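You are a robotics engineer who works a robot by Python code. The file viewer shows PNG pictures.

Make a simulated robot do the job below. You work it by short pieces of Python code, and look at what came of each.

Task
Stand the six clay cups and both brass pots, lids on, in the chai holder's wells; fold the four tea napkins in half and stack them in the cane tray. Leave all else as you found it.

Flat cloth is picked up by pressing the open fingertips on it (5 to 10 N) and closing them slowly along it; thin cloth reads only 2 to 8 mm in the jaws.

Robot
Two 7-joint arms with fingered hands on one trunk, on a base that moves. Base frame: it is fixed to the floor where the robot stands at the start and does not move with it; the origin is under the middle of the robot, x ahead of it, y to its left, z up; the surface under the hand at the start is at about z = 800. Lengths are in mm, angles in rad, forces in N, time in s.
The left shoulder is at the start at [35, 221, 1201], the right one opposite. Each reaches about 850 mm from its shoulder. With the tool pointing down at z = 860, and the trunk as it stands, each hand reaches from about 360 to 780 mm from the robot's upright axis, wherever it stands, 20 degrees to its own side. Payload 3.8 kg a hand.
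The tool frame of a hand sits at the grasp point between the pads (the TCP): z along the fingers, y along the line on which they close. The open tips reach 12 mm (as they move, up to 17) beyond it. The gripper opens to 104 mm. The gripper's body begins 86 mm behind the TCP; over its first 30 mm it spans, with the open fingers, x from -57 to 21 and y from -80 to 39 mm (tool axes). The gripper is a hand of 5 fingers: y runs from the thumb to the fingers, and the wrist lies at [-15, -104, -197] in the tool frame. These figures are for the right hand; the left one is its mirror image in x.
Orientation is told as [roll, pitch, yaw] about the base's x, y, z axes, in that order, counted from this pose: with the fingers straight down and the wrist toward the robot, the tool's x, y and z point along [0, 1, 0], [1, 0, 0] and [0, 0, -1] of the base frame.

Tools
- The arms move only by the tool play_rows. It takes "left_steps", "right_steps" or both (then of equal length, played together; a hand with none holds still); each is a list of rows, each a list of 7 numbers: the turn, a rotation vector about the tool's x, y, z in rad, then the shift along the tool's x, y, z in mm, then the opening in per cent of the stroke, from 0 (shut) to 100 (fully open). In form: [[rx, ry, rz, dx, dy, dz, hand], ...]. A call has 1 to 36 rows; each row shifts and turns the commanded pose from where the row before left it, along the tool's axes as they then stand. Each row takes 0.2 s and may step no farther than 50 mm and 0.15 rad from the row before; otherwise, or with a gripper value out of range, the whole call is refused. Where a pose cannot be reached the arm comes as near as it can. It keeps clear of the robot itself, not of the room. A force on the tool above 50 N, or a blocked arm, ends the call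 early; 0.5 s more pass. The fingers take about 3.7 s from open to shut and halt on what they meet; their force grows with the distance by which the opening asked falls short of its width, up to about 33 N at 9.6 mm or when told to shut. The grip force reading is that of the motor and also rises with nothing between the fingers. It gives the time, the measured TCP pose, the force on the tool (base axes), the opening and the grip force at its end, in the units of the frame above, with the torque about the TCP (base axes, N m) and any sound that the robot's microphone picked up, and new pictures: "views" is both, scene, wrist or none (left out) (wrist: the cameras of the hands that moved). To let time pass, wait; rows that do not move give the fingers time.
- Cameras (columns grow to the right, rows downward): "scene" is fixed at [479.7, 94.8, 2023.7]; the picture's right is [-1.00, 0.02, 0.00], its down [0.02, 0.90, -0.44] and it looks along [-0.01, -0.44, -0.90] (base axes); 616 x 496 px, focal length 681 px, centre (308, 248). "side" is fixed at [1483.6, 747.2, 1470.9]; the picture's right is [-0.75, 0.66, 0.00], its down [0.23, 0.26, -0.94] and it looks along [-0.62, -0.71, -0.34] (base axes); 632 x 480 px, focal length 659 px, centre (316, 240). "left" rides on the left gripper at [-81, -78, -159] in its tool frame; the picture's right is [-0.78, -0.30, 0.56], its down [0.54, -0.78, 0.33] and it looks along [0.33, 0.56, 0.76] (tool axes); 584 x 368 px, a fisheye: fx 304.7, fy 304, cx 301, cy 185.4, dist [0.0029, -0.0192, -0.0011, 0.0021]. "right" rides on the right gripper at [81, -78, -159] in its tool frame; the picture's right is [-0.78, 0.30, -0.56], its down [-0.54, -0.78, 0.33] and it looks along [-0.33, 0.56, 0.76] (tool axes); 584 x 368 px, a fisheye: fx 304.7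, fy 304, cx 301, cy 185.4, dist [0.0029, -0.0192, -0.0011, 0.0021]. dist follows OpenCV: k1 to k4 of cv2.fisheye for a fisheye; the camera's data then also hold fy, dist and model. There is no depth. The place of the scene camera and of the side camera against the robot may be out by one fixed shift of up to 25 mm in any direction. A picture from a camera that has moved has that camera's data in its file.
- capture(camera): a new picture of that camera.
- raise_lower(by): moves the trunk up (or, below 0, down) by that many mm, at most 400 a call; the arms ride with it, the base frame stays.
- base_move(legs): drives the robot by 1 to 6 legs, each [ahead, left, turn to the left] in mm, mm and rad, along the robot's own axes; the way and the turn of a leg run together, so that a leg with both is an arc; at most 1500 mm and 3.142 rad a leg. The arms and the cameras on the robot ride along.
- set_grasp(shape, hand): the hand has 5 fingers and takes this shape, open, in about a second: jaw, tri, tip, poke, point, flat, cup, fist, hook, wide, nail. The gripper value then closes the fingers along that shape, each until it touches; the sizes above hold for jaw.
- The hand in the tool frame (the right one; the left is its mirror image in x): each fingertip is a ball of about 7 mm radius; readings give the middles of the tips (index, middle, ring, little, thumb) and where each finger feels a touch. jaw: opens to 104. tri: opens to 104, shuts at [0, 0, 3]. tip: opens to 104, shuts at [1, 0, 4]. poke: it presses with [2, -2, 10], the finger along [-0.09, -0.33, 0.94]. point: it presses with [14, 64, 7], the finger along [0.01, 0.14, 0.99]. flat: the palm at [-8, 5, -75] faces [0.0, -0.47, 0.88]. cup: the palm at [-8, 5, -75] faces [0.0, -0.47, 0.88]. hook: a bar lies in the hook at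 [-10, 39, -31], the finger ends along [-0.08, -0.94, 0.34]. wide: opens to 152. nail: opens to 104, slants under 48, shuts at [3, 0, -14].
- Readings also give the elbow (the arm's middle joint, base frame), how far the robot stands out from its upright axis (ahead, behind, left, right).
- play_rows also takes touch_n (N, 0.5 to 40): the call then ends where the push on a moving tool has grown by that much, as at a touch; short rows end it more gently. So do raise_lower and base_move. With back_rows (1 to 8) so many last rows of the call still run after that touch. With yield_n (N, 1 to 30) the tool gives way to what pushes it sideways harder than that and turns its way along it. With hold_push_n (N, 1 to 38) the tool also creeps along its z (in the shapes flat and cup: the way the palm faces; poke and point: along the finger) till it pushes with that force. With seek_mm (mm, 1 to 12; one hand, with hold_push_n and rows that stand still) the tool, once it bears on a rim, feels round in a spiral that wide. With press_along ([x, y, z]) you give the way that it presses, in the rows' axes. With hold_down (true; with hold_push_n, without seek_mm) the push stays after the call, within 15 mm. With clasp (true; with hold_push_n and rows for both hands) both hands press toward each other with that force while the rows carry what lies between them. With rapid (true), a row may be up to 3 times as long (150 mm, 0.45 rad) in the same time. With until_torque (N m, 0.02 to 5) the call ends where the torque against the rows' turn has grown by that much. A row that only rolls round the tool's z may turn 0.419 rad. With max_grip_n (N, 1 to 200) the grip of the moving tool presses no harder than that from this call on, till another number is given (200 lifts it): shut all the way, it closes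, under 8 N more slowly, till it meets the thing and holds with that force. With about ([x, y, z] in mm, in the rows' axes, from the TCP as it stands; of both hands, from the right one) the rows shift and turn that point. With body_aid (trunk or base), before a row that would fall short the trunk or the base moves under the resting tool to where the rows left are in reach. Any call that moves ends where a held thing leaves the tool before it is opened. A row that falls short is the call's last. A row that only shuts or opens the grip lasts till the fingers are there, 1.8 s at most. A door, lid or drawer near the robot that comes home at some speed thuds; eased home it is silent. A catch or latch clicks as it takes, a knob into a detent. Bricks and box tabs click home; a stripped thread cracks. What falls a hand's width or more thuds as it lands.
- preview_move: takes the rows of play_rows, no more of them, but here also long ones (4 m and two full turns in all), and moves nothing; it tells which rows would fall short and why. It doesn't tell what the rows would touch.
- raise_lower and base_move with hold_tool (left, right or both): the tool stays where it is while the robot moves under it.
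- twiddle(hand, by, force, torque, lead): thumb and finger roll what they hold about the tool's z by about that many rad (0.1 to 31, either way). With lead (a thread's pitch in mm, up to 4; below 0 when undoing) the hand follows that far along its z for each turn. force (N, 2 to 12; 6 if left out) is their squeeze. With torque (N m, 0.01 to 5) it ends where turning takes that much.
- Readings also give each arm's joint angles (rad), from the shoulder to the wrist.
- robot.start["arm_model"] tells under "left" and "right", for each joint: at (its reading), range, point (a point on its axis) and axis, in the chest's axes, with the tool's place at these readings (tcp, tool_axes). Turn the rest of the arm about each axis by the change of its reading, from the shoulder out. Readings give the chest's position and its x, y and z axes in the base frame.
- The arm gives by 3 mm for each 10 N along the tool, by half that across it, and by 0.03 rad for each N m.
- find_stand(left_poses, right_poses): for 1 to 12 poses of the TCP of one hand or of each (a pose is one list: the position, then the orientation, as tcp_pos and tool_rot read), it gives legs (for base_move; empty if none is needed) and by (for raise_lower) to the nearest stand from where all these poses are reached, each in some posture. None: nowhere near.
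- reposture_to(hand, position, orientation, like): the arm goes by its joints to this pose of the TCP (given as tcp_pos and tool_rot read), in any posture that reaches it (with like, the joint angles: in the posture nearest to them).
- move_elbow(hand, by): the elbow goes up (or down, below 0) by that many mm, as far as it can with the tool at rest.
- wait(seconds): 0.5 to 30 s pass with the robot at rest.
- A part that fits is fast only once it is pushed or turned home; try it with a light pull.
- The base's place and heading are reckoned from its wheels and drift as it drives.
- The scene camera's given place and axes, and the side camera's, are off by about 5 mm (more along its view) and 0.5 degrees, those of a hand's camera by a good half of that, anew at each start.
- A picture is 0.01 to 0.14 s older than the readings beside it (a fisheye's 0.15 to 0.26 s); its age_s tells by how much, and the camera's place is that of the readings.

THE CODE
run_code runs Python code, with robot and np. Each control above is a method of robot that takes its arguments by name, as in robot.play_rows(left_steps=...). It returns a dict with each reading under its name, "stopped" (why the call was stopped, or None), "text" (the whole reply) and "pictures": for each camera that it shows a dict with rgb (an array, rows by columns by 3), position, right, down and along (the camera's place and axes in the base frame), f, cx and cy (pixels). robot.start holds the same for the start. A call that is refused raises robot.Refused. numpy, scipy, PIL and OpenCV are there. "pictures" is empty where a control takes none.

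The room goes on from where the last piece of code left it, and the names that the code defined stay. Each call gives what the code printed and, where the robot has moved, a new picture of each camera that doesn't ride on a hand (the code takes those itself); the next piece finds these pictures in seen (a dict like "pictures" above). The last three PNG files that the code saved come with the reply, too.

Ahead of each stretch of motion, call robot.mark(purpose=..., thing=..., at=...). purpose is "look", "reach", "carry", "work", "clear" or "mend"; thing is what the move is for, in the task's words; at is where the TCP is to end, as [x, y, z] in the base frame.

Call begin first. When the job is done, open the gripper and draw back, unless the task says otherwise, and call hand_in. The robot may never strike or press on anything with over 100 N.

Request:
begin()

```text
The code runs in /workdir/runs/start0.
clock: 0.0
left_tcp_pos: [431.7, -4.2, 990.4]
left_tool_rot: [-0.003, -0.003, 0.0]
left_ft_force: [0.0, 0.0, 0.0]
left_ft_torque: [0.0, 0.0, 0.0]
left_gripper_width: 103.8
left_finger_force: 0.1
left_shape: jaw
left_fingertips: [[-5.6, 57.5, 3.2], [10.8, 59.0, 3.9], [27.4, 59.5, -0.6], [43.5, 57.0, -18.8], [0.0, -58.9, 2.1]]
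left_joint angles: [0.613, 0.038, -0.721, 2.108, -0.056, -1.988, 0.698]
left_elbow: [201.0, 212.9, 959.0]
right_tcp_pos: [416.1, -450.1, 966.0]
right_tool_rot: [-0.002, 0.005, 0.002]
right_ft_force: [0.0, 0.0, 0.0]
right_ft_torque: [0.0, 0.0, 0.0]
right_gripper_width: 103.8
right_finger_force: 0.0
right_shape: jaw
right_fingertips: [[6.2, 57.8, 2.9], [-10.3, 59.2, 4.1], [-28.4, 58.8, 0.1], [-43.6, 56.9, -19.2], [0.3, -59.1, 2.7]]
right_joint angles: [-0.168, 2.553, -0.585, 2.061, 1.152, 0.155, 1.196]
right_elbow: [118.1, -397.0, 1421.1]
trunk travel left (down, up): [-276.0, 181.0]
robot x, y, heading: [0.2, 3.8, 0.001]
stands out: [510.0, 320.0, 300.0, 510.0]
chest position: [-4.3, -0.2, 1203.9]
chest axes: [[0.9962, 0.0, -0.0874], [0.0, 1.0, 0.0001], [0.0874, -0.0001, 0.9962]]
at 0 s; pictures: scene, side
```

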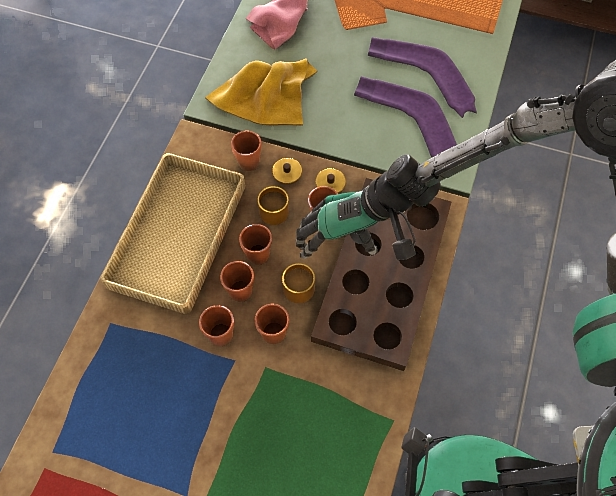

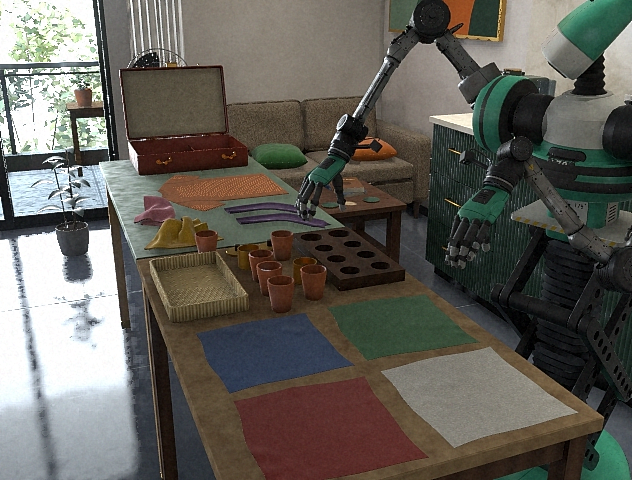

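```python
import numpy as np, cv2
from PIL import Image
S=robot.start
print(S.keys())
for k,v in S['pictures'].items():
    print(k,{a:(b if a!='rgb' else b.shape) for a,b in v.items()})
print(S['arm_model'])
def save(img,name,s=1,box=None):
    if box is not None:
        x0,y0,x1,y1=box; img=img[y0:y1,x0:x1]
    Image.fromarray(cv2.resize(img,None,fx=s,fy=s,interpolation=cv2.INTER_CUBIC)).save(name)
save(S['pictures']['scene']['rgb'],'a.png',3,(90,110,480,400))
save(S['pictures']['side']['rgb'],'b.png',4,(130,200,430,350))
```

```text
dict_keys(['stopped', 'text', 'clock', 'left_tcp_pos', 'left_tool_rot', 'left_ft_force', 'left_ft_torque', 'left_gripper_width', 'left_finger_force', 'left_shape', 'left_fingertips', 'left_joint angles', 'left_elbow', 'right_tcp_pos', 'right_tool_rot', 'right_ft_force', 'right_ft_torque', 'right_gripper_width', 'right_finger_force', 'right_shape', 'right_fingertips', 'right_joint angles', 'right_elbow', 'trunk travel left (down, up)', 'robot x, y, heading', 'stands out', 'chest position', 'chest axes', 'pictures', 'arm_model'])
scene {'position': array([ 479.7,   94.8, 2023.7]), 'right': array([-0.9998,  0.0196,  0.    ]), 'down': array([ 0.0176,  0.8959, -0.444 ]), 'along': array([-0.0087, -0.4439, -0.896 ]), 'f': 681.4, 'cx': 308.0, 'cy': 248.0, 'age_s': 0.113, 'rgb': (496, 616, 3)}
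right {'position': array([ 339.2, -369.1, 1125.9]), 'right': array([ 0.3005, -0.7737,  0.5576]), 'down': array([-0.7764, -0.5381, -0.3282]), 'along': array([ 0.554 , -0.3343, -0.7624]), 'f': 304.7, 'cx': 301.0, 'cy': 185.4, 'fy': 304.0, 'dist': array([ 0.0029, -0.0192, -0.0011,  0.0021]), 'model': 'fisheye', 'age_s': 0.247, 'rgb': (368, 584, 3)}
left {'position': array([ 352.7,  -84.2, 1150.3]), 'right': array([-0.2931, -0.778 , -0.5556]), 'down': array([-0.7754,  0.5335, -0.338 ]), 'along': array([ 0.5594,  0.3318, -0.7596]), 'f': 304.7, 'cx': 301.0, 'cy': 185.4, 'fy': 304.0, 'dist': array([ 0.0029, -0.0192, -0.0011,  0.0021]), 'model': 'fisheye', 'age_s': 0.177, 'rgb': (368, 584, 3)}
side {'position': array([1483.6,  747.2, 1470.9]), 'right': array([-0.7524,  0.6587,  0.    ]), 'down': array([ 0.2264,  0.2586, -0.9391]), 'along': array([-0.6186, -0.7065, -0.3438]), 'f': 659.4, 'cx': 316.0, 'cy': 240.0, 'age_s': 0.099, 'rgb': (480, 632, 3)}
{'left': {'at': [0.61261, 0.0384, -0.72117, 2.10871, -0.0555, -1.98776, 0.699], 'range': [[-1.15192, 2.96706], [-0.40143, 2.56563], [-2.56563, 2.56563], [0.03491, 2.51327], [-2.86234, 2.86234], [-2.00713, 2.00713], [-3.00197, 3.00197]], 'point': [[39.8, 152.2, 0.2], [39.8, 221.2, 0.2], [90.1, 224.6, -71.4], [226.2, 212.9, -226.3], [276.1, 142.4, -159.8], [330.9, 11.6, 12.4], [367.9, 11.5, -28.3]], 'axis': [[0.0, -1.0, 0.0001], [0.818, 0.0001, 0.5752], [-0.5748, -0.0383, 0.8174], [-0.5235, -0.7506, -0.4033], [-0.2456, 0.5861, -0.7721], [-0.4774, -0.7664, -0.4299], [-0.6719, 0.003, 0.7407]], 'slides': [False, False, False, False, False, False, False], 'tcp': [452.8, -4.1, -174.5], 'tool_axes': [[0.0011, 1.0, -0.0031], [0.9959, -0.0008, 0.0908], [0.0908, -0.0032, -0.9959]]}, 'right': {'at': [-0.16685, 2.55272, -0.58503, 2.06054, 1.15262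, 0.15464, 1.19555], 'range': [[-1.15192, 2.96706], [-0.40143, 2.56563], [-2.56563, 2.56563], [0.03491, 2.51327], [-2.86234, 2.86234], [-2.00713, 2.00713], [-3.00197, 3.00197]], 'point': [[39.8, -152.0, 0.3], [39.8, -221.0, 0.3], [51.8, -269.6, 72.1], [102.9, -396.7, 226.7], [181.8, -432.7, 160.7], [319.1, -464.9, -12.1], [355.7, -464.9, -53.1]], 'axis': [[0.0, -1.0, 0.0001], [-0.9861, 0.0, 0.1659], [0.1379, -0.5553, 0.8201], [0.6214, 0.6933, 0.365], [0.6158, -0.1441, -0.7747], [0.6951, -0.3637, 0.6201], [0.6655, -0.0007, -0.7464]], 'slides': [False, False, False, False, False, False, False], 'tcp': [439.4, -450.1, -200.1], 'tool_axes': [[-0.0018, 1.0, -0.0025], [0.9966, 0.002, 0.0824], [0.0824, -0.0023, -0.9966]]}}
at 0 s; pictures: a.png, b.png
```

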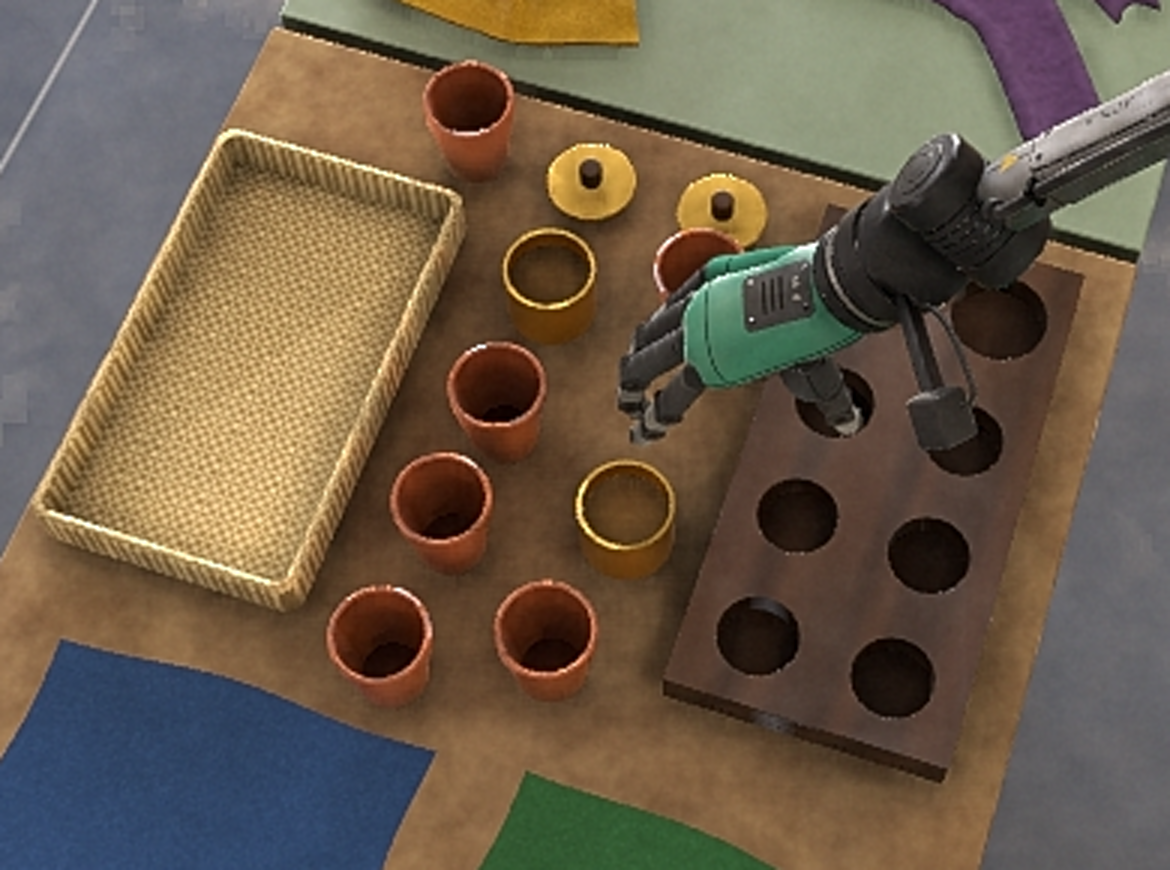

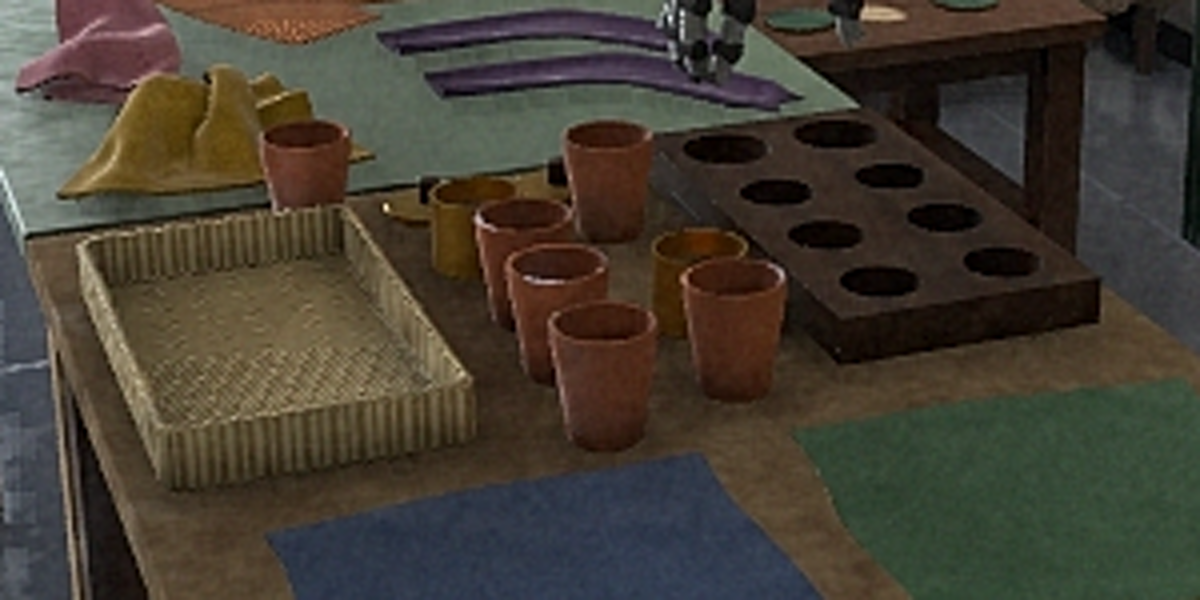

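```python
save(S['pictures']['right']['rgb'],'a.png',2)
save(S['pictures']['left']['rgb'],'b.png',2)
save(S['pictures']['side']['rgb'],'c.png',2)
```

```text
at 0 s; pictures: a.png, b.png, c.png
```

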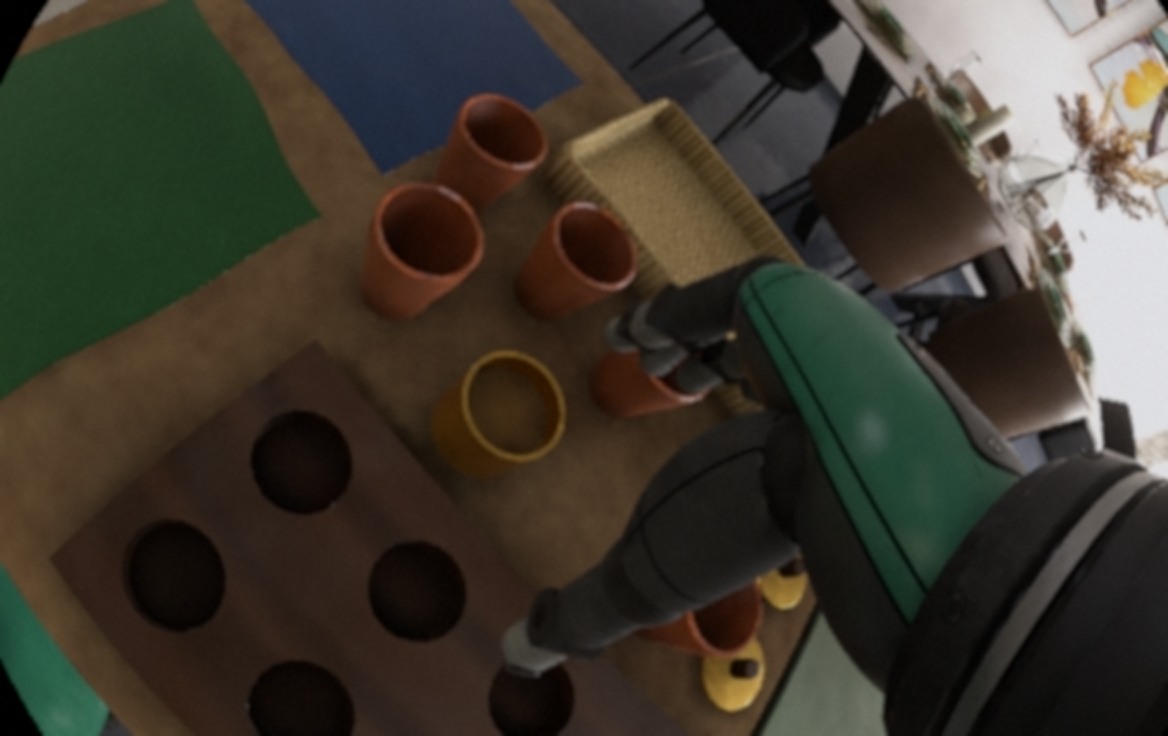

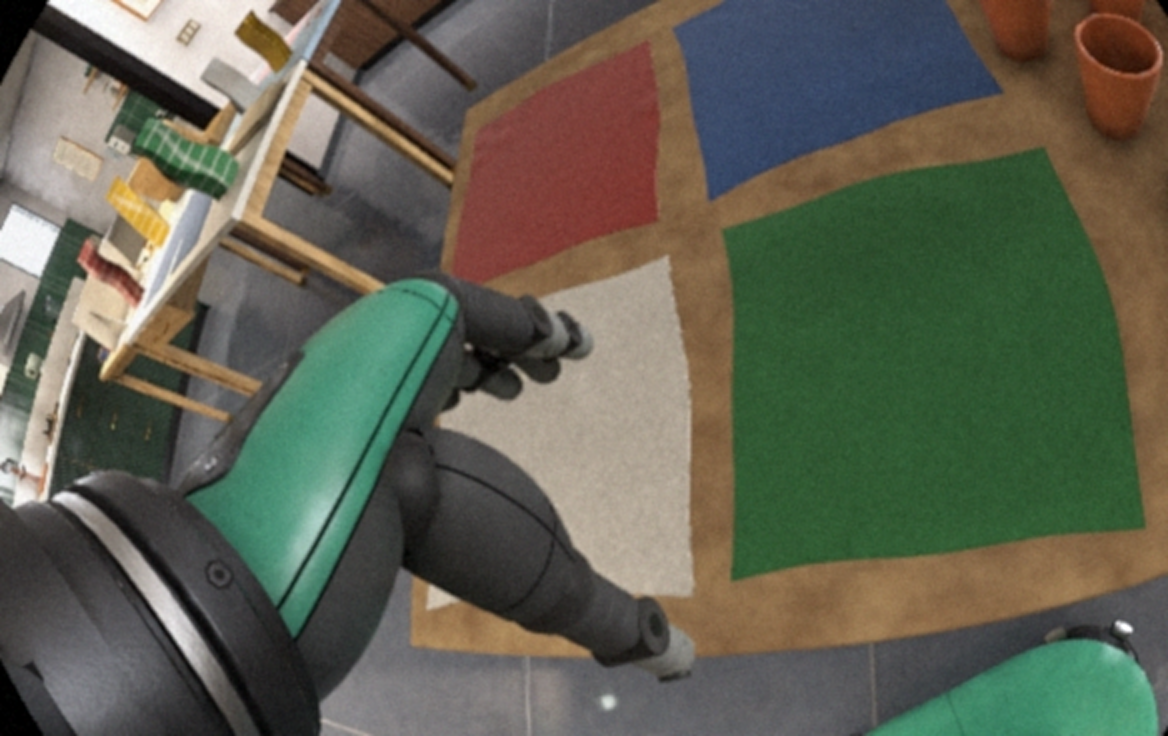

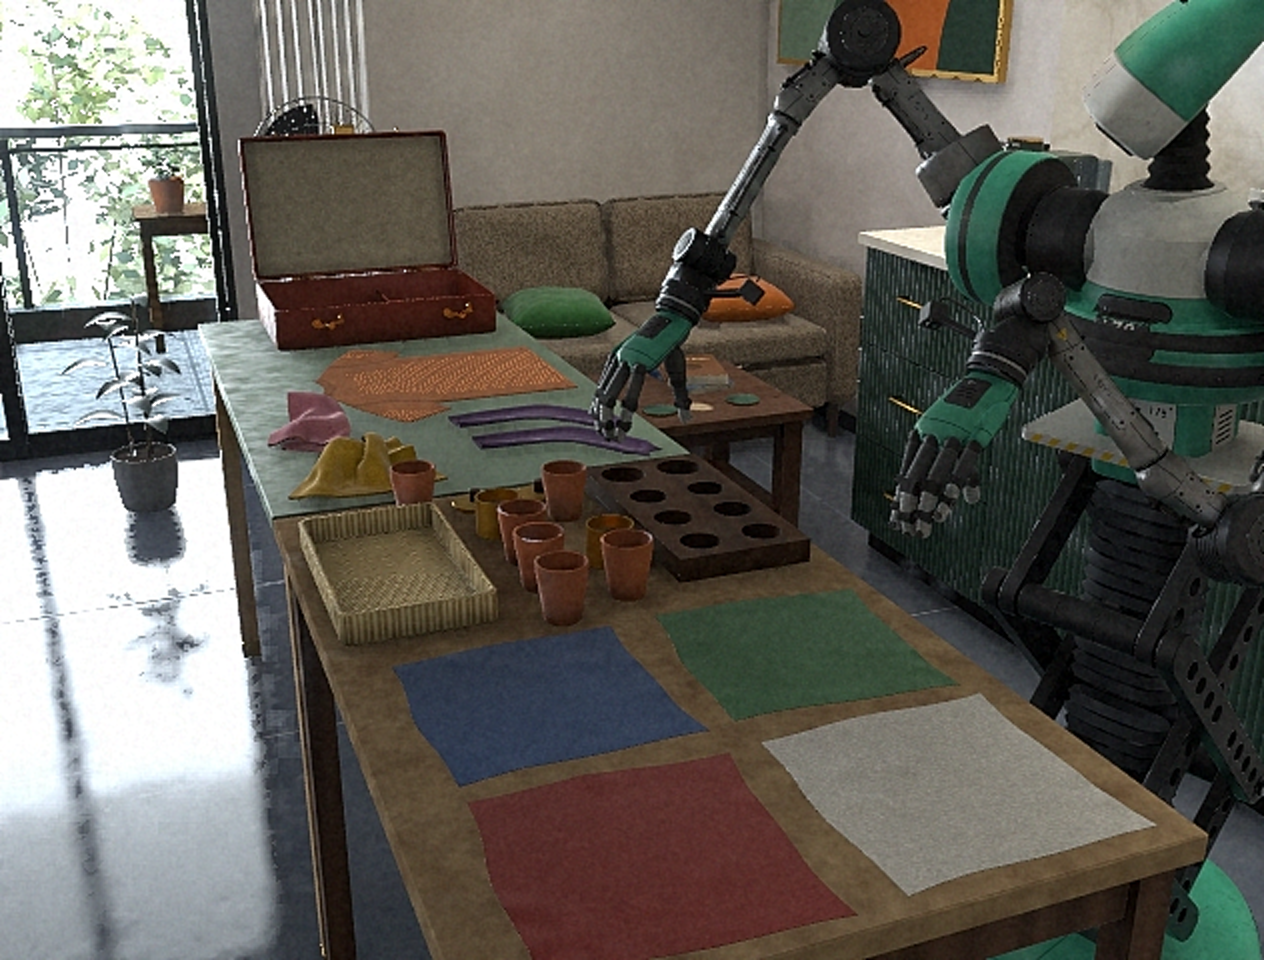

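```python
from scipy.spatial.transform import Rotation as Rot
from scipy.optimize import least_squares
def cap(name,n=1):
    acc=None
    for i in range(n):
        r=robot.capture(camera=name)
        p=r['pictures'][name] if 'pictures' in r else r
        acc=p['rgb'].astype(float) if acc is None else acc+p['rgb']
    p=dict(p); p['rgb']=np.clip(acc/n+.5,0,255).astype(np.uint8); p['name']=name
    return p
def camR(p): return np.array([p['right'],p['down'],p['along']],float)
def orthoR(R):
    u,s,vt=np.linalg.svd(R); return u@vt
def proj(p,X):
    X=np.atleast_2d(np.array(X,float)); Y=(X-p['position'])@camR(p).T
    if p.get('model')=='fisheye':
        r=np.hypot(Y[:,0],Y[:,1]); th=np.arctan2(r,Y[:,2]); k=p['dist']
        td=th*(1+k[0]*th**2+k[1]*th**4+k[2]*th**6+k[3]*th**8)
        return np.c_[p['cx']+p['f']*td*Y[:,0]/r,p['cy']+p['fy']*td*Y[:,1]/r]
    return np.c_[p['cx']+p['f']*Y[:,0]/Y[:,2],p['cy']+p['f']*Y[:,1]/Y[:,2]]
def ray(p,uv):
    uv=np.atleast_2d(np.array(uv,float))
    if p.get('model')=='fisheye':
        a=(uv[:,0]-p['cx'])/p['f']; b=(uv[:,1]-p['cy'])/p['fy']; td=np.hypot(a,b); th=td.copy(); k=p['dist']
        for i in range(20): th=td/(1+k[0]*th**2+k[1]*th**4+k[2]*th**6+k[3]*th**8)
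        d=np.c_[np.sin(th)*a/td,np.sin(th)*b/td,np.cos(th)]
    else:
        d=np.c_[(uv[:,0]-p['cx'])/p['f'],(uv[:,1]-p['cy'])/p['f'],np.ones(len(uv))]
    d=d@camR(p); return d/np.linalg.norm(d,axis=1)[:,None]
def onz(p,uv,z):
    d=ray(p,uv); t=(z-p['position'][2])/d[:,2]; return p['position']+d*t[:,None]
def tri(obs):
    A=np.zeros((3,3)); b=np.zeros(3)
    for p,uv in obs:
        d=ray(p,uv)[0]; M=np.eye(3)-np.outer(d,d); A+=M; b+=M@p['position']
    X=np.linalg.solve(A,b)
    return X,[np.round(proj(p,X)[0]-np.array(uv),1) for p,uv in obs]
def zoom(p,box,s,name,pts=None,gam=1.0,grid=10):
    x0,y0,x1,y1=box
    img=p['rgb'][y0:y1,x0:x1]
    img=(255*(img/255.)**gam).astype(np.uint8)
    img=np.ascontiguousarray(cv2.resize(img,None,fx=s,fy=s,interpolation=cv2.INTER_CUBIC))
    if grid:
        for x in range((x0//grid+1)*grid,x1,grid):
            X=int((x-x0+.5)*s); cv2.line(img,(X,0),(X,6),(255,255,255),1)
            if x%(2*grid)==0: cv2.putText(img,str(x),(X-12,18),0,0.4,(255,255,0),1)
        for y in range((y0//grid+1)*grid,y1,grid):
            Y=int((y-y0+.5)*s); cv2.line(img,(0,Y),(6,Y),(255,255,255),1)
            if y%(2*grid)==0: cv2.putText(img,str(y),(8,Y+4),0,0.4,(255,255,0),1)
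    if pts is not None:
        for u,v in pts:
            if np.isfinite(u) and abs(u)<5000 and abs(v)<5000: cv2.circle(img,(int(round((u-x0+.5)*s-.5)),int(round((v-y0+.5)*s-.5))),1,(0,255,255),-1)
    Image.fromarray(img).save(name)
r=robot.capture(camera='scene'); print(r.keys())
P0={n:cap(n,8) for n in ['scene','side','left','right']}
print(robot.capture(camera='scene').get('clock'))
zoom(P0['scene'],(90,110,480,400),3,'a.png',gam=.8)
zoom(P0['side'],(130,200,430,350),4,'b.png',gam=.7)
zoom(P0['right'],(0,0,420,368),3,'c.png',gam=.6)
```

```text
dict_keys(['stopped', 'text', 'taken', 'pictures'])
None
at 0 s; pictures: a.png, b.png, c.png
```

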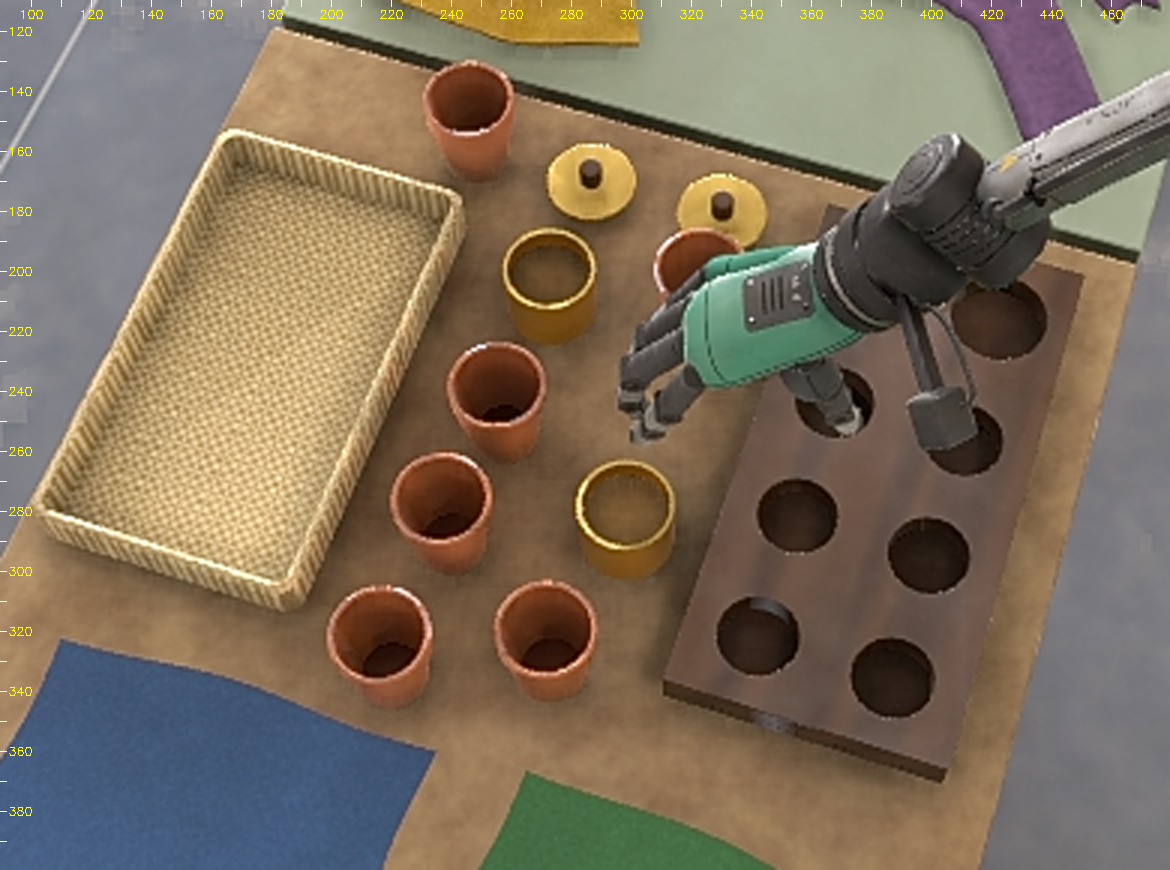

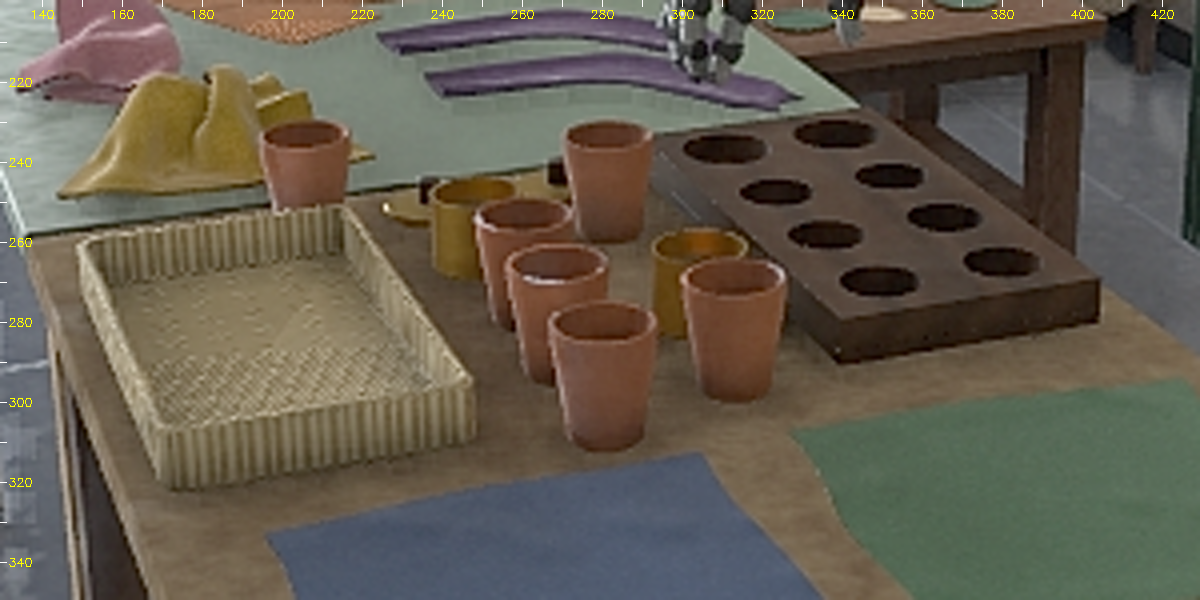

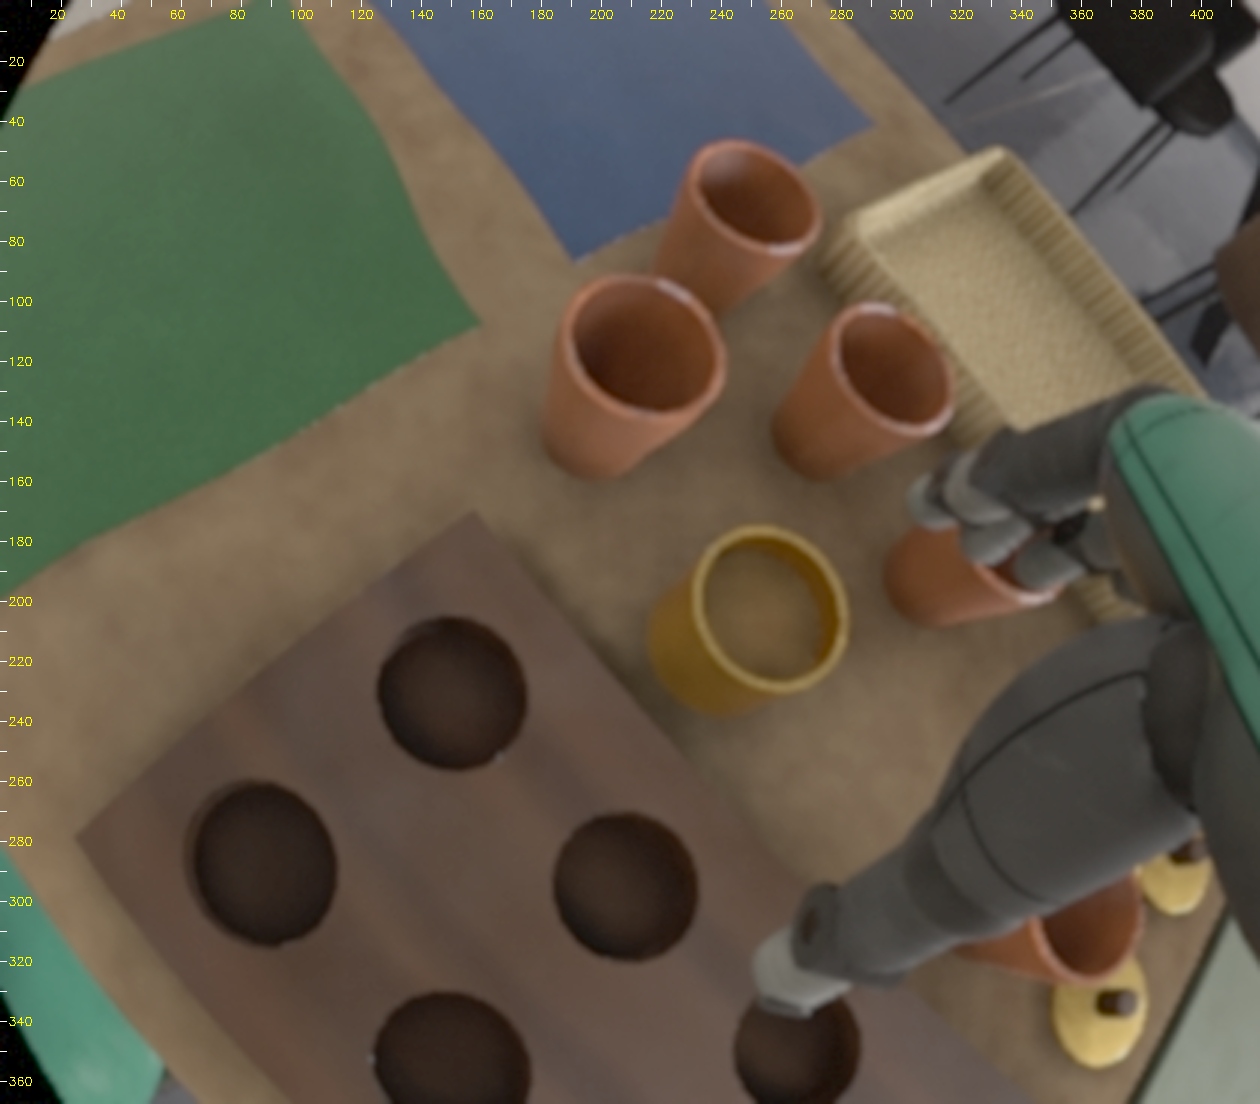

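```python
zoom(P0['scene'],(0,300,430,496),3,'a.png',gam=.8)
zoom(P0['side'],(180,280,620,480),3,'b.png',gam=.7)
zoom(P0['left'],(190,0,584,368),3,'c.png',gam=.8)
```

```text
at 0 s; pictures: a.png, b.png, c.png
```

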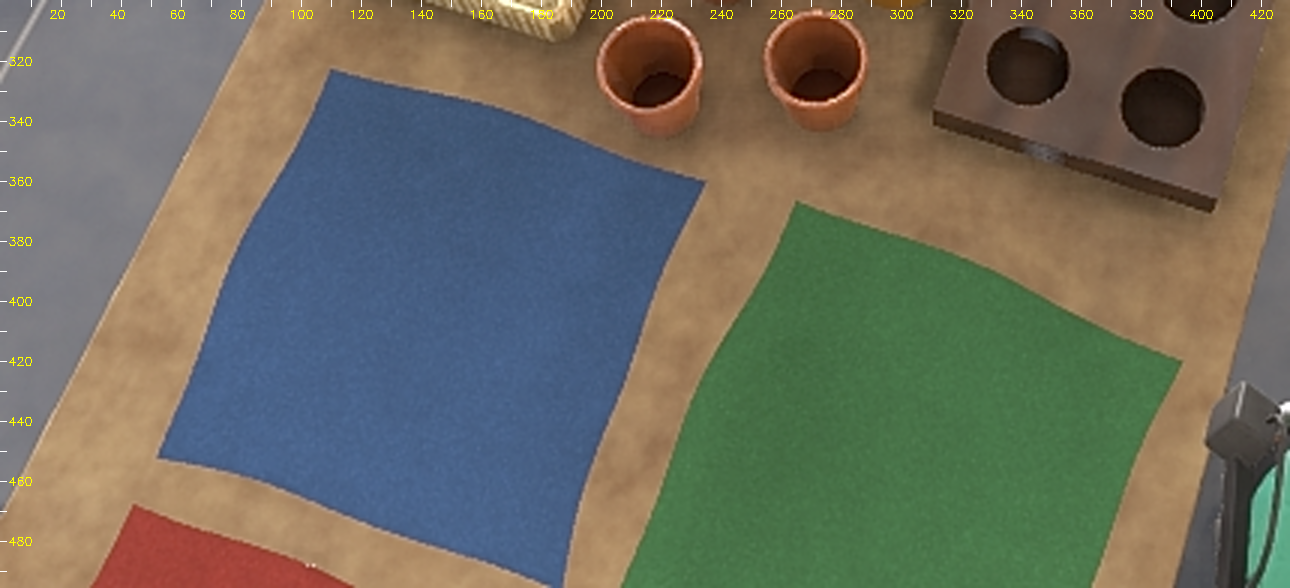

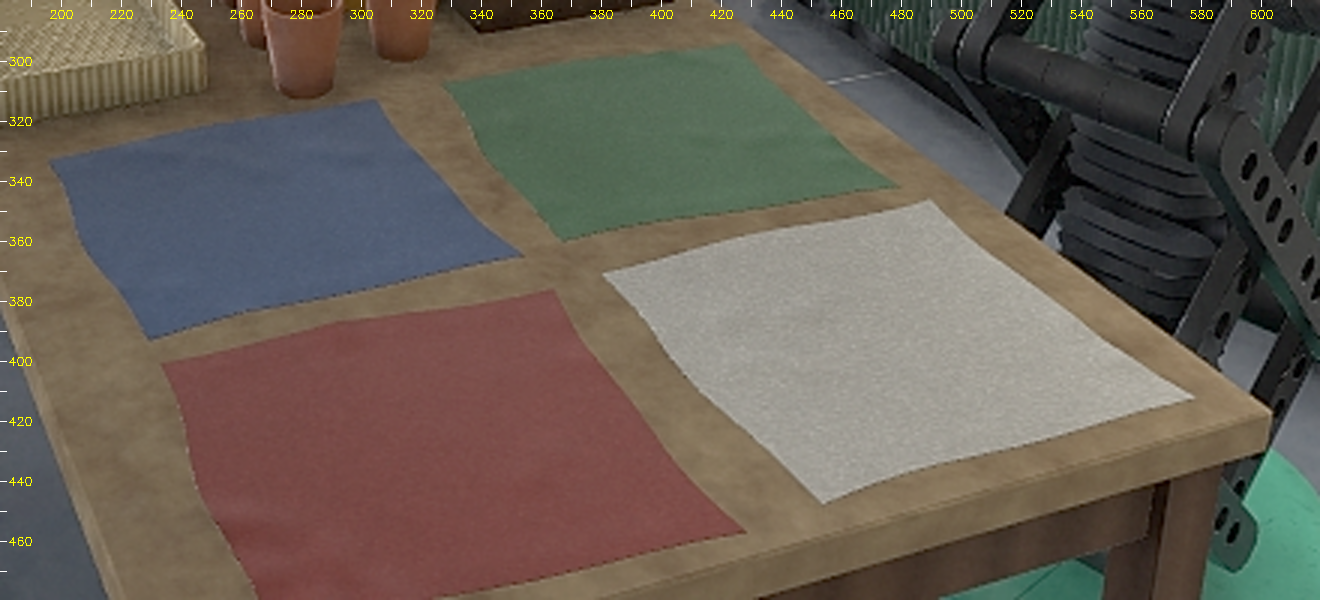

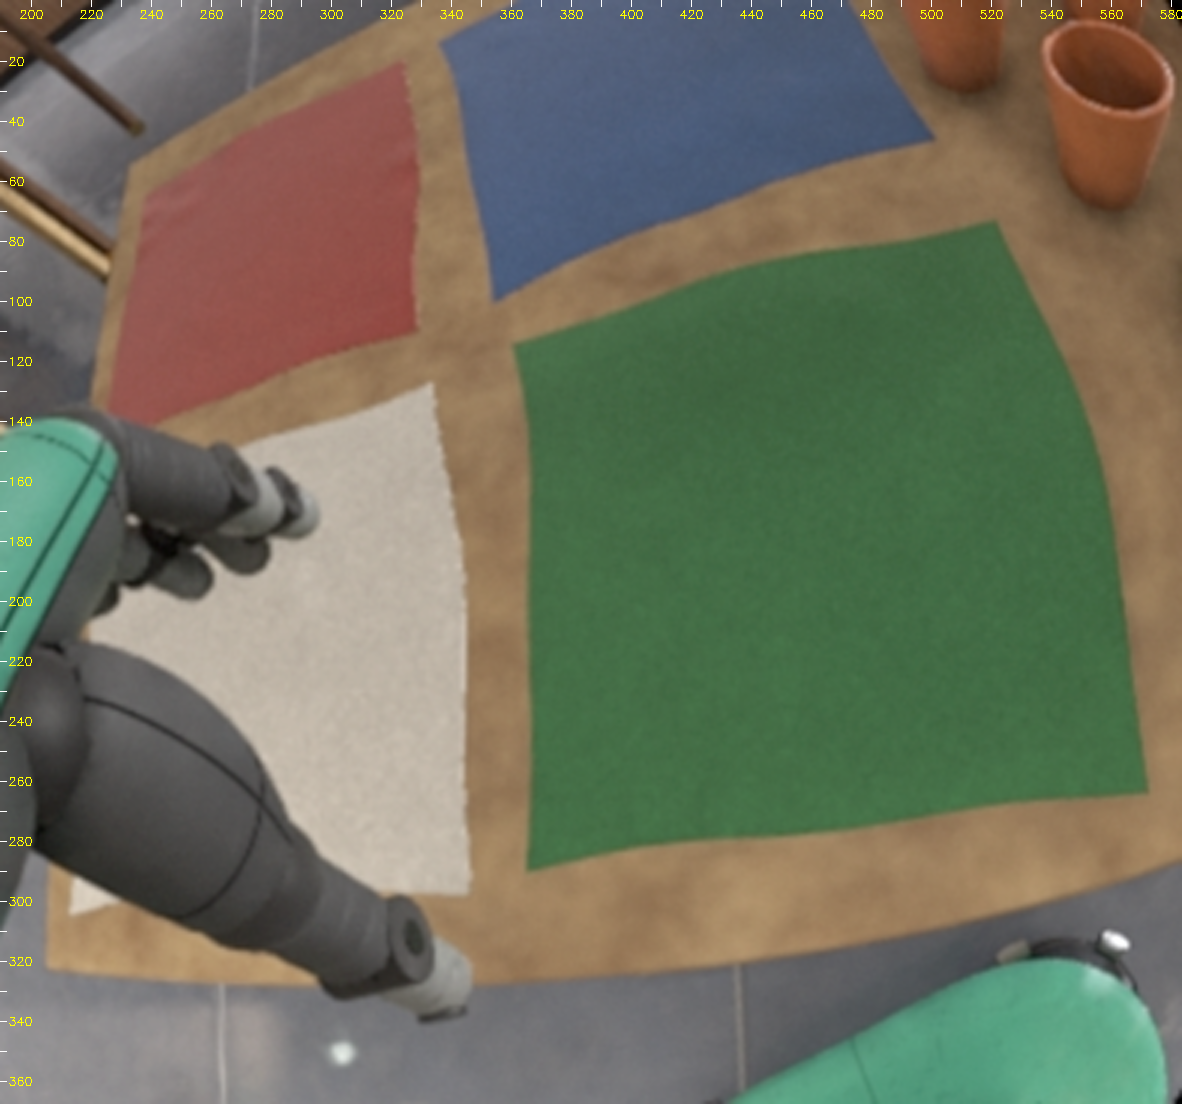

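```python
def uz(box,s):
    return lambda X,Y:(box[0]+(X+.5)/s-.5, box[1]+(Y+.5)/s-.5)
sc1=uz((90,110),3); sc2=uz((0,300),3); sd1=uz((130,200),4); sd2=uz((180,280),3); rr=uz((0,0),3); ll=uz((190,0),3)
OBS={
'bA':{'scene':sc2(331,69),'side':sd2(48,159),'right':rr(877,124)},
'bB':{'scene':sc2(706,181),'side':sd2(377,99),'right':rr(575,264),'left':ll(936,140)},
'bC':{'side':sd2(524,257),'left':ll(494,303)},
'bD':{'scene':sc2(158,458),'side':sd2(150,340),'left':ll(439,44)},
'gA':{'scene':sc2(797,201),'side':sd2(442,85),'right':rr(483,324),'left':ll(997,220)},
'gB':{'scene':sc2(1183,361),'side':sd2(737,43),'left':ll(1149,793)},
'gC':{'side':sd2(899,187),'left':ll(527,872)},
'gD':{'side':sd2(564,241),'left':ll(513,344)},
'rA':{'scene':sc2(134,504),'side':sd2(161,364),'left':ll(405,61)},
'rB':{'side':sd2(555,289),'left':ll(419,332)},
'wA':{'side':sd2(602,273),'left':ll(433,381)},
'wB':{'side':sd2(931,200),'left':ll(471,894)},
'wC':{'side':sd2(1195,398),'left':ll(69,916)},
'tC':{'side':sd2(1272,412),'left':ll(46,968)},
'h1':{'scene':sc1(664,682),'side':sd1(838,320),'right':rr(473,510)},
'h2':{'scene':sc1(946,769),'side':sd1(1100,279),'right':rr(75,837)},
'W1':{'scene':sc1(757.5,635),'side':sd1(879,281),'right':rr(452,693)},
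'W2':{'scene':sc1(893,677),'side':sd1(1002,261.5),'right':rr(261,862)},
'W3':{'scene':sc1(797,516),'side':sd1(826,234.5),'right':rr(626,886)},
'W4':{'scene':sc1(929,555),'side':sd1(943,216.5)},
'W5':{'scene':sc1(834,401),'side':sd1(776,191.5),'right':rr(797,1049)},
'W6':{'scene':sc1(962,440),'side':sd1(889,175.5)},
'W8':{'scene':sc1(1000,319),'side':sd1(835,133)},
'C1':{'scene':sc1(380,635),'side':sd1(602.5,321),'right':rr(754,198)},
'C2':{'scene':sc1(546,629),'side':sd1(734,276),'right':rr(644,346)},
'C3':{'scene':sc1(442,498),'side':sd1(557,262),'right':rr(892,369)},
'C4':{'scene':sc1(496,386),'side':sd1(524,214)},
'C5':{'scene':sc1(469,97),'side':sd1(305,134)},
'C6':{'scene':sc1(699,268),'side':sd1(608,135)},
'P1':{'scene':sc1(625,505),'side':sd1(700,245),'right':rr(770,609)},
'P2':{'scene':sc1(549,268),'side':sd1(474,192)},
'K1':{'scene':sc1(590,168),'side':sd1(431,180),'right':rr(1196,850)},
'K2':{'scene':sc1(722,200),'side':sd1(558,162),'right':rr(1125,1002)},
}
names=list(OBS); cams=['scene','side','left','right']
def adj(p,d):
    q=dict(p); R=orthoR(camR(p))@Rot.from_rotvec(d[3:6]).as_matrix().T
    q['position']=p['position']+d[:3]; q['right'],q['down'],q['along']=R; return q
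X0=np.array([tri([(P0[c],uv) for c,uv in OBS[n].items()])[0] for n in names])
flat=[i for i,n in enumerate(names) if n[0] in 'bgrw' ]
def res(x):
    r=[]; sh=x[24:27]; zt=x[27]; X=x[28:].reshape(-1,3)
    C={c:adj(P0[c],x[6*i:6*i+6]) for i,c in enumerate(cams)}
    for i,n in enumerate(names):
        for c,uv in OBS[n].items(): r+=list((proj(C[c],X[i])[0]-uv)/0.5)
    for i in (0,1): r+=list((x[6*i:6*i+3]-sh)/4)+list(x[6*i+3:6*i+6]/0.006)
    for i in (2,3): r+=list(x[6*i:6*i+3]/3)+list(x[6*i+3:6*i+6]/0.007)
    r+=list(sh/14)
    r+=list((X[flat,2]-zt)/0.7)
    return np.array(r)
sol=least_squares(res,np.r_[np.zeros(27),800,X0.ravel()],loss='soft_l1',x_scale='jac')
x=sol.x; np.set_printoptions(precision=3,suppress=True,linewidth=160)
print(x[:24].reshape(4,6),x[24:28],sol.cost)
CAL={c:x[6*i:6*i+6].copy() for i,c in enumerate(cams)}
C0={c:adj(P0[c],CAL[c]) for c in cams}
XX=dict(zip(names,x[28:].reshape(-1,3)))
for n in names: print(n,XX[n].round(1),{c:(proj(C0[c],XX[n])[0]-uv).round(1).tolist() for c,uv in OBS[n].items()})
```

```text
[[  2.62  -27.055  -3.624   0.001  -0.     -0.   ]
 [  2.712 -22.348  -2.938   0.001   0.002  -0.003]
 [ -1.307  -0.613  -2.29   -0.003   0.001  -0.001]
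 [  1.16    1.252   2.593   0.003  -0.001  -0.001]] [  2.563 -23.934  -3.154 798.602] 18.250441994988332
bA [ 849.5 -384.9  798.9] {'scene': [-0.0, -0.0], 'side': [0.0, 0.2], 'right': [-0.0, 0.2]}
bB [ 610.6 -307.   798.5] {'scene': [-0.1, 0.1], 'side': [-0.7, -0.2], 'right': [-0.3, -0.1], 'left': [0.3, 0.0]}
bC [685.7 -69.4 798.2] {'side': [-0.0, -0.4], 'left': [-0.2, -0.0]}
bD [ 924.2 -147.5  798.5] {'scene': [-0.1, 0.0], 'side': [0.1, -0.0], 'left': [0.1, -0.1]}
gA [ 554.9 -293.6  798.7] {'scene': [-0.3, -0.1], 'side': [-0.3, -0.6], 'right': [-0.3, 0.4], 'left': [-0.3, 0.1]}
gB [ 324.7 -191.2  798.5] {'scene': [0.1, 0.2], 'side': [0.2, -0.0], 'left': [0.1, -0.2]}
gC [424.2  36.4 798.4] {'side': [0.2, -0.2], 'left': [0.0, -0.1]}
gD [653.8 -65.5 798.7] {'side': [-0.4, -0.1], 'left': [-0.1, 0.3]}
rA [ 934.  -121.8  798.5] {'scene': [0.0, 0.1], 'side': [0.1, 0.1], 'left': [0.1, -0.5]}
rB [699.8 -27.2 798.6] {'side': [-0.1, 0.0], 'left': [-0.0, 0.1]}
wA [664.4 -20.6 798.9] {'side': [-0.3, 0.1], 'left': [0.0, 0.3]}
wB [425.9  62.6 798.8] {'side': [-0.2, 0.2], 'left': [-0.0, 0.1]}
wC [504.4 298.2 798.6] {'side': [0.4, -0.1], 'left': [0.2, -0.3]}
tC [481.5 332.1 795.9] {'side': [-0.2, 0.1], 'left': [-0.2, 0.2]}
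h1 [ 470.1 -340.3  828.6] {'scene': [-0.4, -0.8], 'side': [0.6, 0.2], 'right': [-0.1, 0.0]}
h2 [ 300.9 -280.7  828.6] {'scene': [0.4, 0.0], 'side': [0.1, -0.1], 'right': [0.2, -0.2]}
W1 [ 410.9 -367.4  829.9] {'scene': [0.1, 0.1], 'side': [0.1, 0.0], 'right': [0.1, -0.0]}
W2 [ 330.3 -338.8  830.2] {'scene': [-0.4, -0.1], 'side': [-0.1, 0.0], 'right': [-0.2, 0.1]}
W3 [ 382.8 -447.1  830.1] {'scene': [-0.1, -0.2], 'side': [-0.1, -0.0], 'right': [-0.1, 0.0]}
W4 [ 301.3 -418.7  830.2] {'scene': [-0.1, -0.1], 'side': [0.3, 0.1]}
W5 [ 354.2 -527.6  830. ] {'scene': [0.2, 0.1], 'side': [0.0, 0.1], 'right': [0.1, -0.1]}
W6 [ 273.8 -498.2  830.3] {'scene': [-0.1, -0.2], 'side': [0.3, 0.1]}
W8 [ 241.  -586.9  830.3] {'scene': [-0.2, -0.2], 'side': [0.6, 0.1]}
C1 [ 638.3 -357.7  869.3] {'scene': [0.1, -0.1], 'side': [0.5, 0.5], 'right': [0.3, -0.1]}
C2 [ 539.3 -359.   870.5] {'scene': [0.1, -0.0], 'side': [0.1, 0.1], 'right': [0.1, -0.1]}
C3 [ 603.7 -445.6  869.8] {'scene': [0.0, 0.2], 'side': [0.3, 0.2], 'right': [0.3, 0.0]}
C4 [ 571.6 -522.4  870.5] {'scene': [0.0, 0.0], 'side': [-0.0, -0.0]}
C5 [ 592.9 -743.2  870.2] {'scene': [0.2, 0.2], 'side': [-0.3, -0.2]}
C6 [ 440.5 -605.1  871. ] {'scene': [0.2, 0.3], 'side': [-0.6, -0.2]}
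P1 [ 490.6 -447.8  850.2] {'scene': [0.4, -0.1], 'side': [-0.0, 0.3], 'right': [0.1, -0.2]}
P2 [ 539.6 -620.7  849.1] {'scene': [-0.1, -0.1], 'side': [0.1, 0.0]}
K1 [ 512.1 -713.6  825.5] {'scene': [0.2, 0.2], 'side': [-0.4, -0.2], 'right': [-0.0, -0.0]}
K2 [ 421.8 -686.   825.1] {'scene': [0.0, 0.2], 'side': [-0.4, -0.3], 'right': [-0.1, 0.1]}
at 0 s; pictures: none, as the robot has not moved
```

```python
def circ(c,r,n=48):
    a=np.linspace(0,2*np.pi,n,endpoint=False); return np.c_[c[0]+r*np.cos(a),c[1]+r*np.sin(a),np.full(n,c[2])]
def fitc(P):
    A=np.c_[2*P[:,0],2*P[:,1],np.ones(len(P))]; b=(P[:,:2]**2).sum(1); s=np.linalg.lstsq(A,b,rcond=None)[0]
    return s[:2],np.sqrt(s[2]+s[0]**2+s[1]**2)
def dia(p,f,pts,z): 
    c,r=fitc(onz(p,[f(*q) for q in pts],z)); return c.round(1),round(2*r,1)
print('cup',dia(C0['scene'],sc1,[(328,635),(432,635),(380,585),(380,685)],870))
print('cup',dia(C0['right'],rr,[(563,335),(725,360),(632,274),(657,417)],870))
print('pot',dia(C0['right'],rr,[(692,595),(848,620),(758,526),(783,692)],850))
print('pot',dia(C0['scene'],sc1,[(575,505),(676,505),(625,460),(625,550)],850))
print('well',dia(C0['right'],rr,[(377,692),(527,693),(452,616),(454,771)],830))
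print('well',dia(C0['scene'],sc1,[(716,635),(799,635),(757,596),(757,675)],830))
print('bigwell',dia(C0['scene'],sc1,[(952,319),(1047,319),(1000,359),(1030,290)],830))
print('lid',dia(C0['scene'],sc1,[(547,181),(636,181),(591,143),(591,219)],808))
for n,q in {'W7':(726,149),'W8':(835,133)}.items(): print(n,onz(C0['side'],[sd1(*q)],830))
T=[tri([(C0['scene'],sc1(*a)),(C0['side'],sd1(*b))]) for a,b in [((35,505),(160,430)),((292,590),(474,380)),((464,196),(345,205)),((227,128),(76,242))]]
for t in T: print(t)
pts=[]
for n in ['C1','C2','C3','C4','C5','C6']:
    pts+=list(circ(XX[n],31,24))+list(circ([*XX[n][:2],799],22,24))
for n in ['P1','P2']: pts+=list(circ(XX[n],30,24))+list(circ([*XX[n][:2],799],30,24))
pts=np.array(pts)
zoom(C0['side'],(190,220,340,320),8,'a.png',proj(C0['side'],pts),gam=.7)
zoom(C0['scene'],(220,120,360,230),8,'b.png',None,gam=.8)
zoom(C0['right'],(300,270,420,368),8,'c.png',None,gam=.7)
```

```text
cup (array([ 638.3, -357.7]), np.float64(62.6))
cup (array([ 541.3, -358.9]), np.float64(60.3))
pot (array([ 491.8, -448.6]), np.float64(62.1))
pot (array([ 491.1, -448.1]), np.float64(62.3))
well (array([ 411.2, -367.3]), np.float64(51.0))
well (array([ 411.1, -367.4]), np.float64(51.4))
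bigwell (array([ 241. , -587.4]), np.float64(62.4))
lid (array([ 511.9, -715. ]), np.float64(62.7))
W7 [[ 323.333 -615.462  830.   ]]
W8 [[ 240.927 -589.458  830.   ]]
(array([ 864.896, -461.683,  836.281]), [array([-0.2, -0.2]), array([0.2, 0.1])])
(array([ 698.81 , -400.484,  837.206]), [array([-0.2, -0.2]), array([0.2, 0.1])])
(array([ 598.47 , -686.632,  835.664]), [array([-0.1, -0.1]), array([0.1, 0. ])])
(array([ 764.633, -746.497,  834.496]), [array([-0.1, -0.1]), array([0.1, 0.1])])
at 0 s; pictures: a.png, b.png, c.png
```

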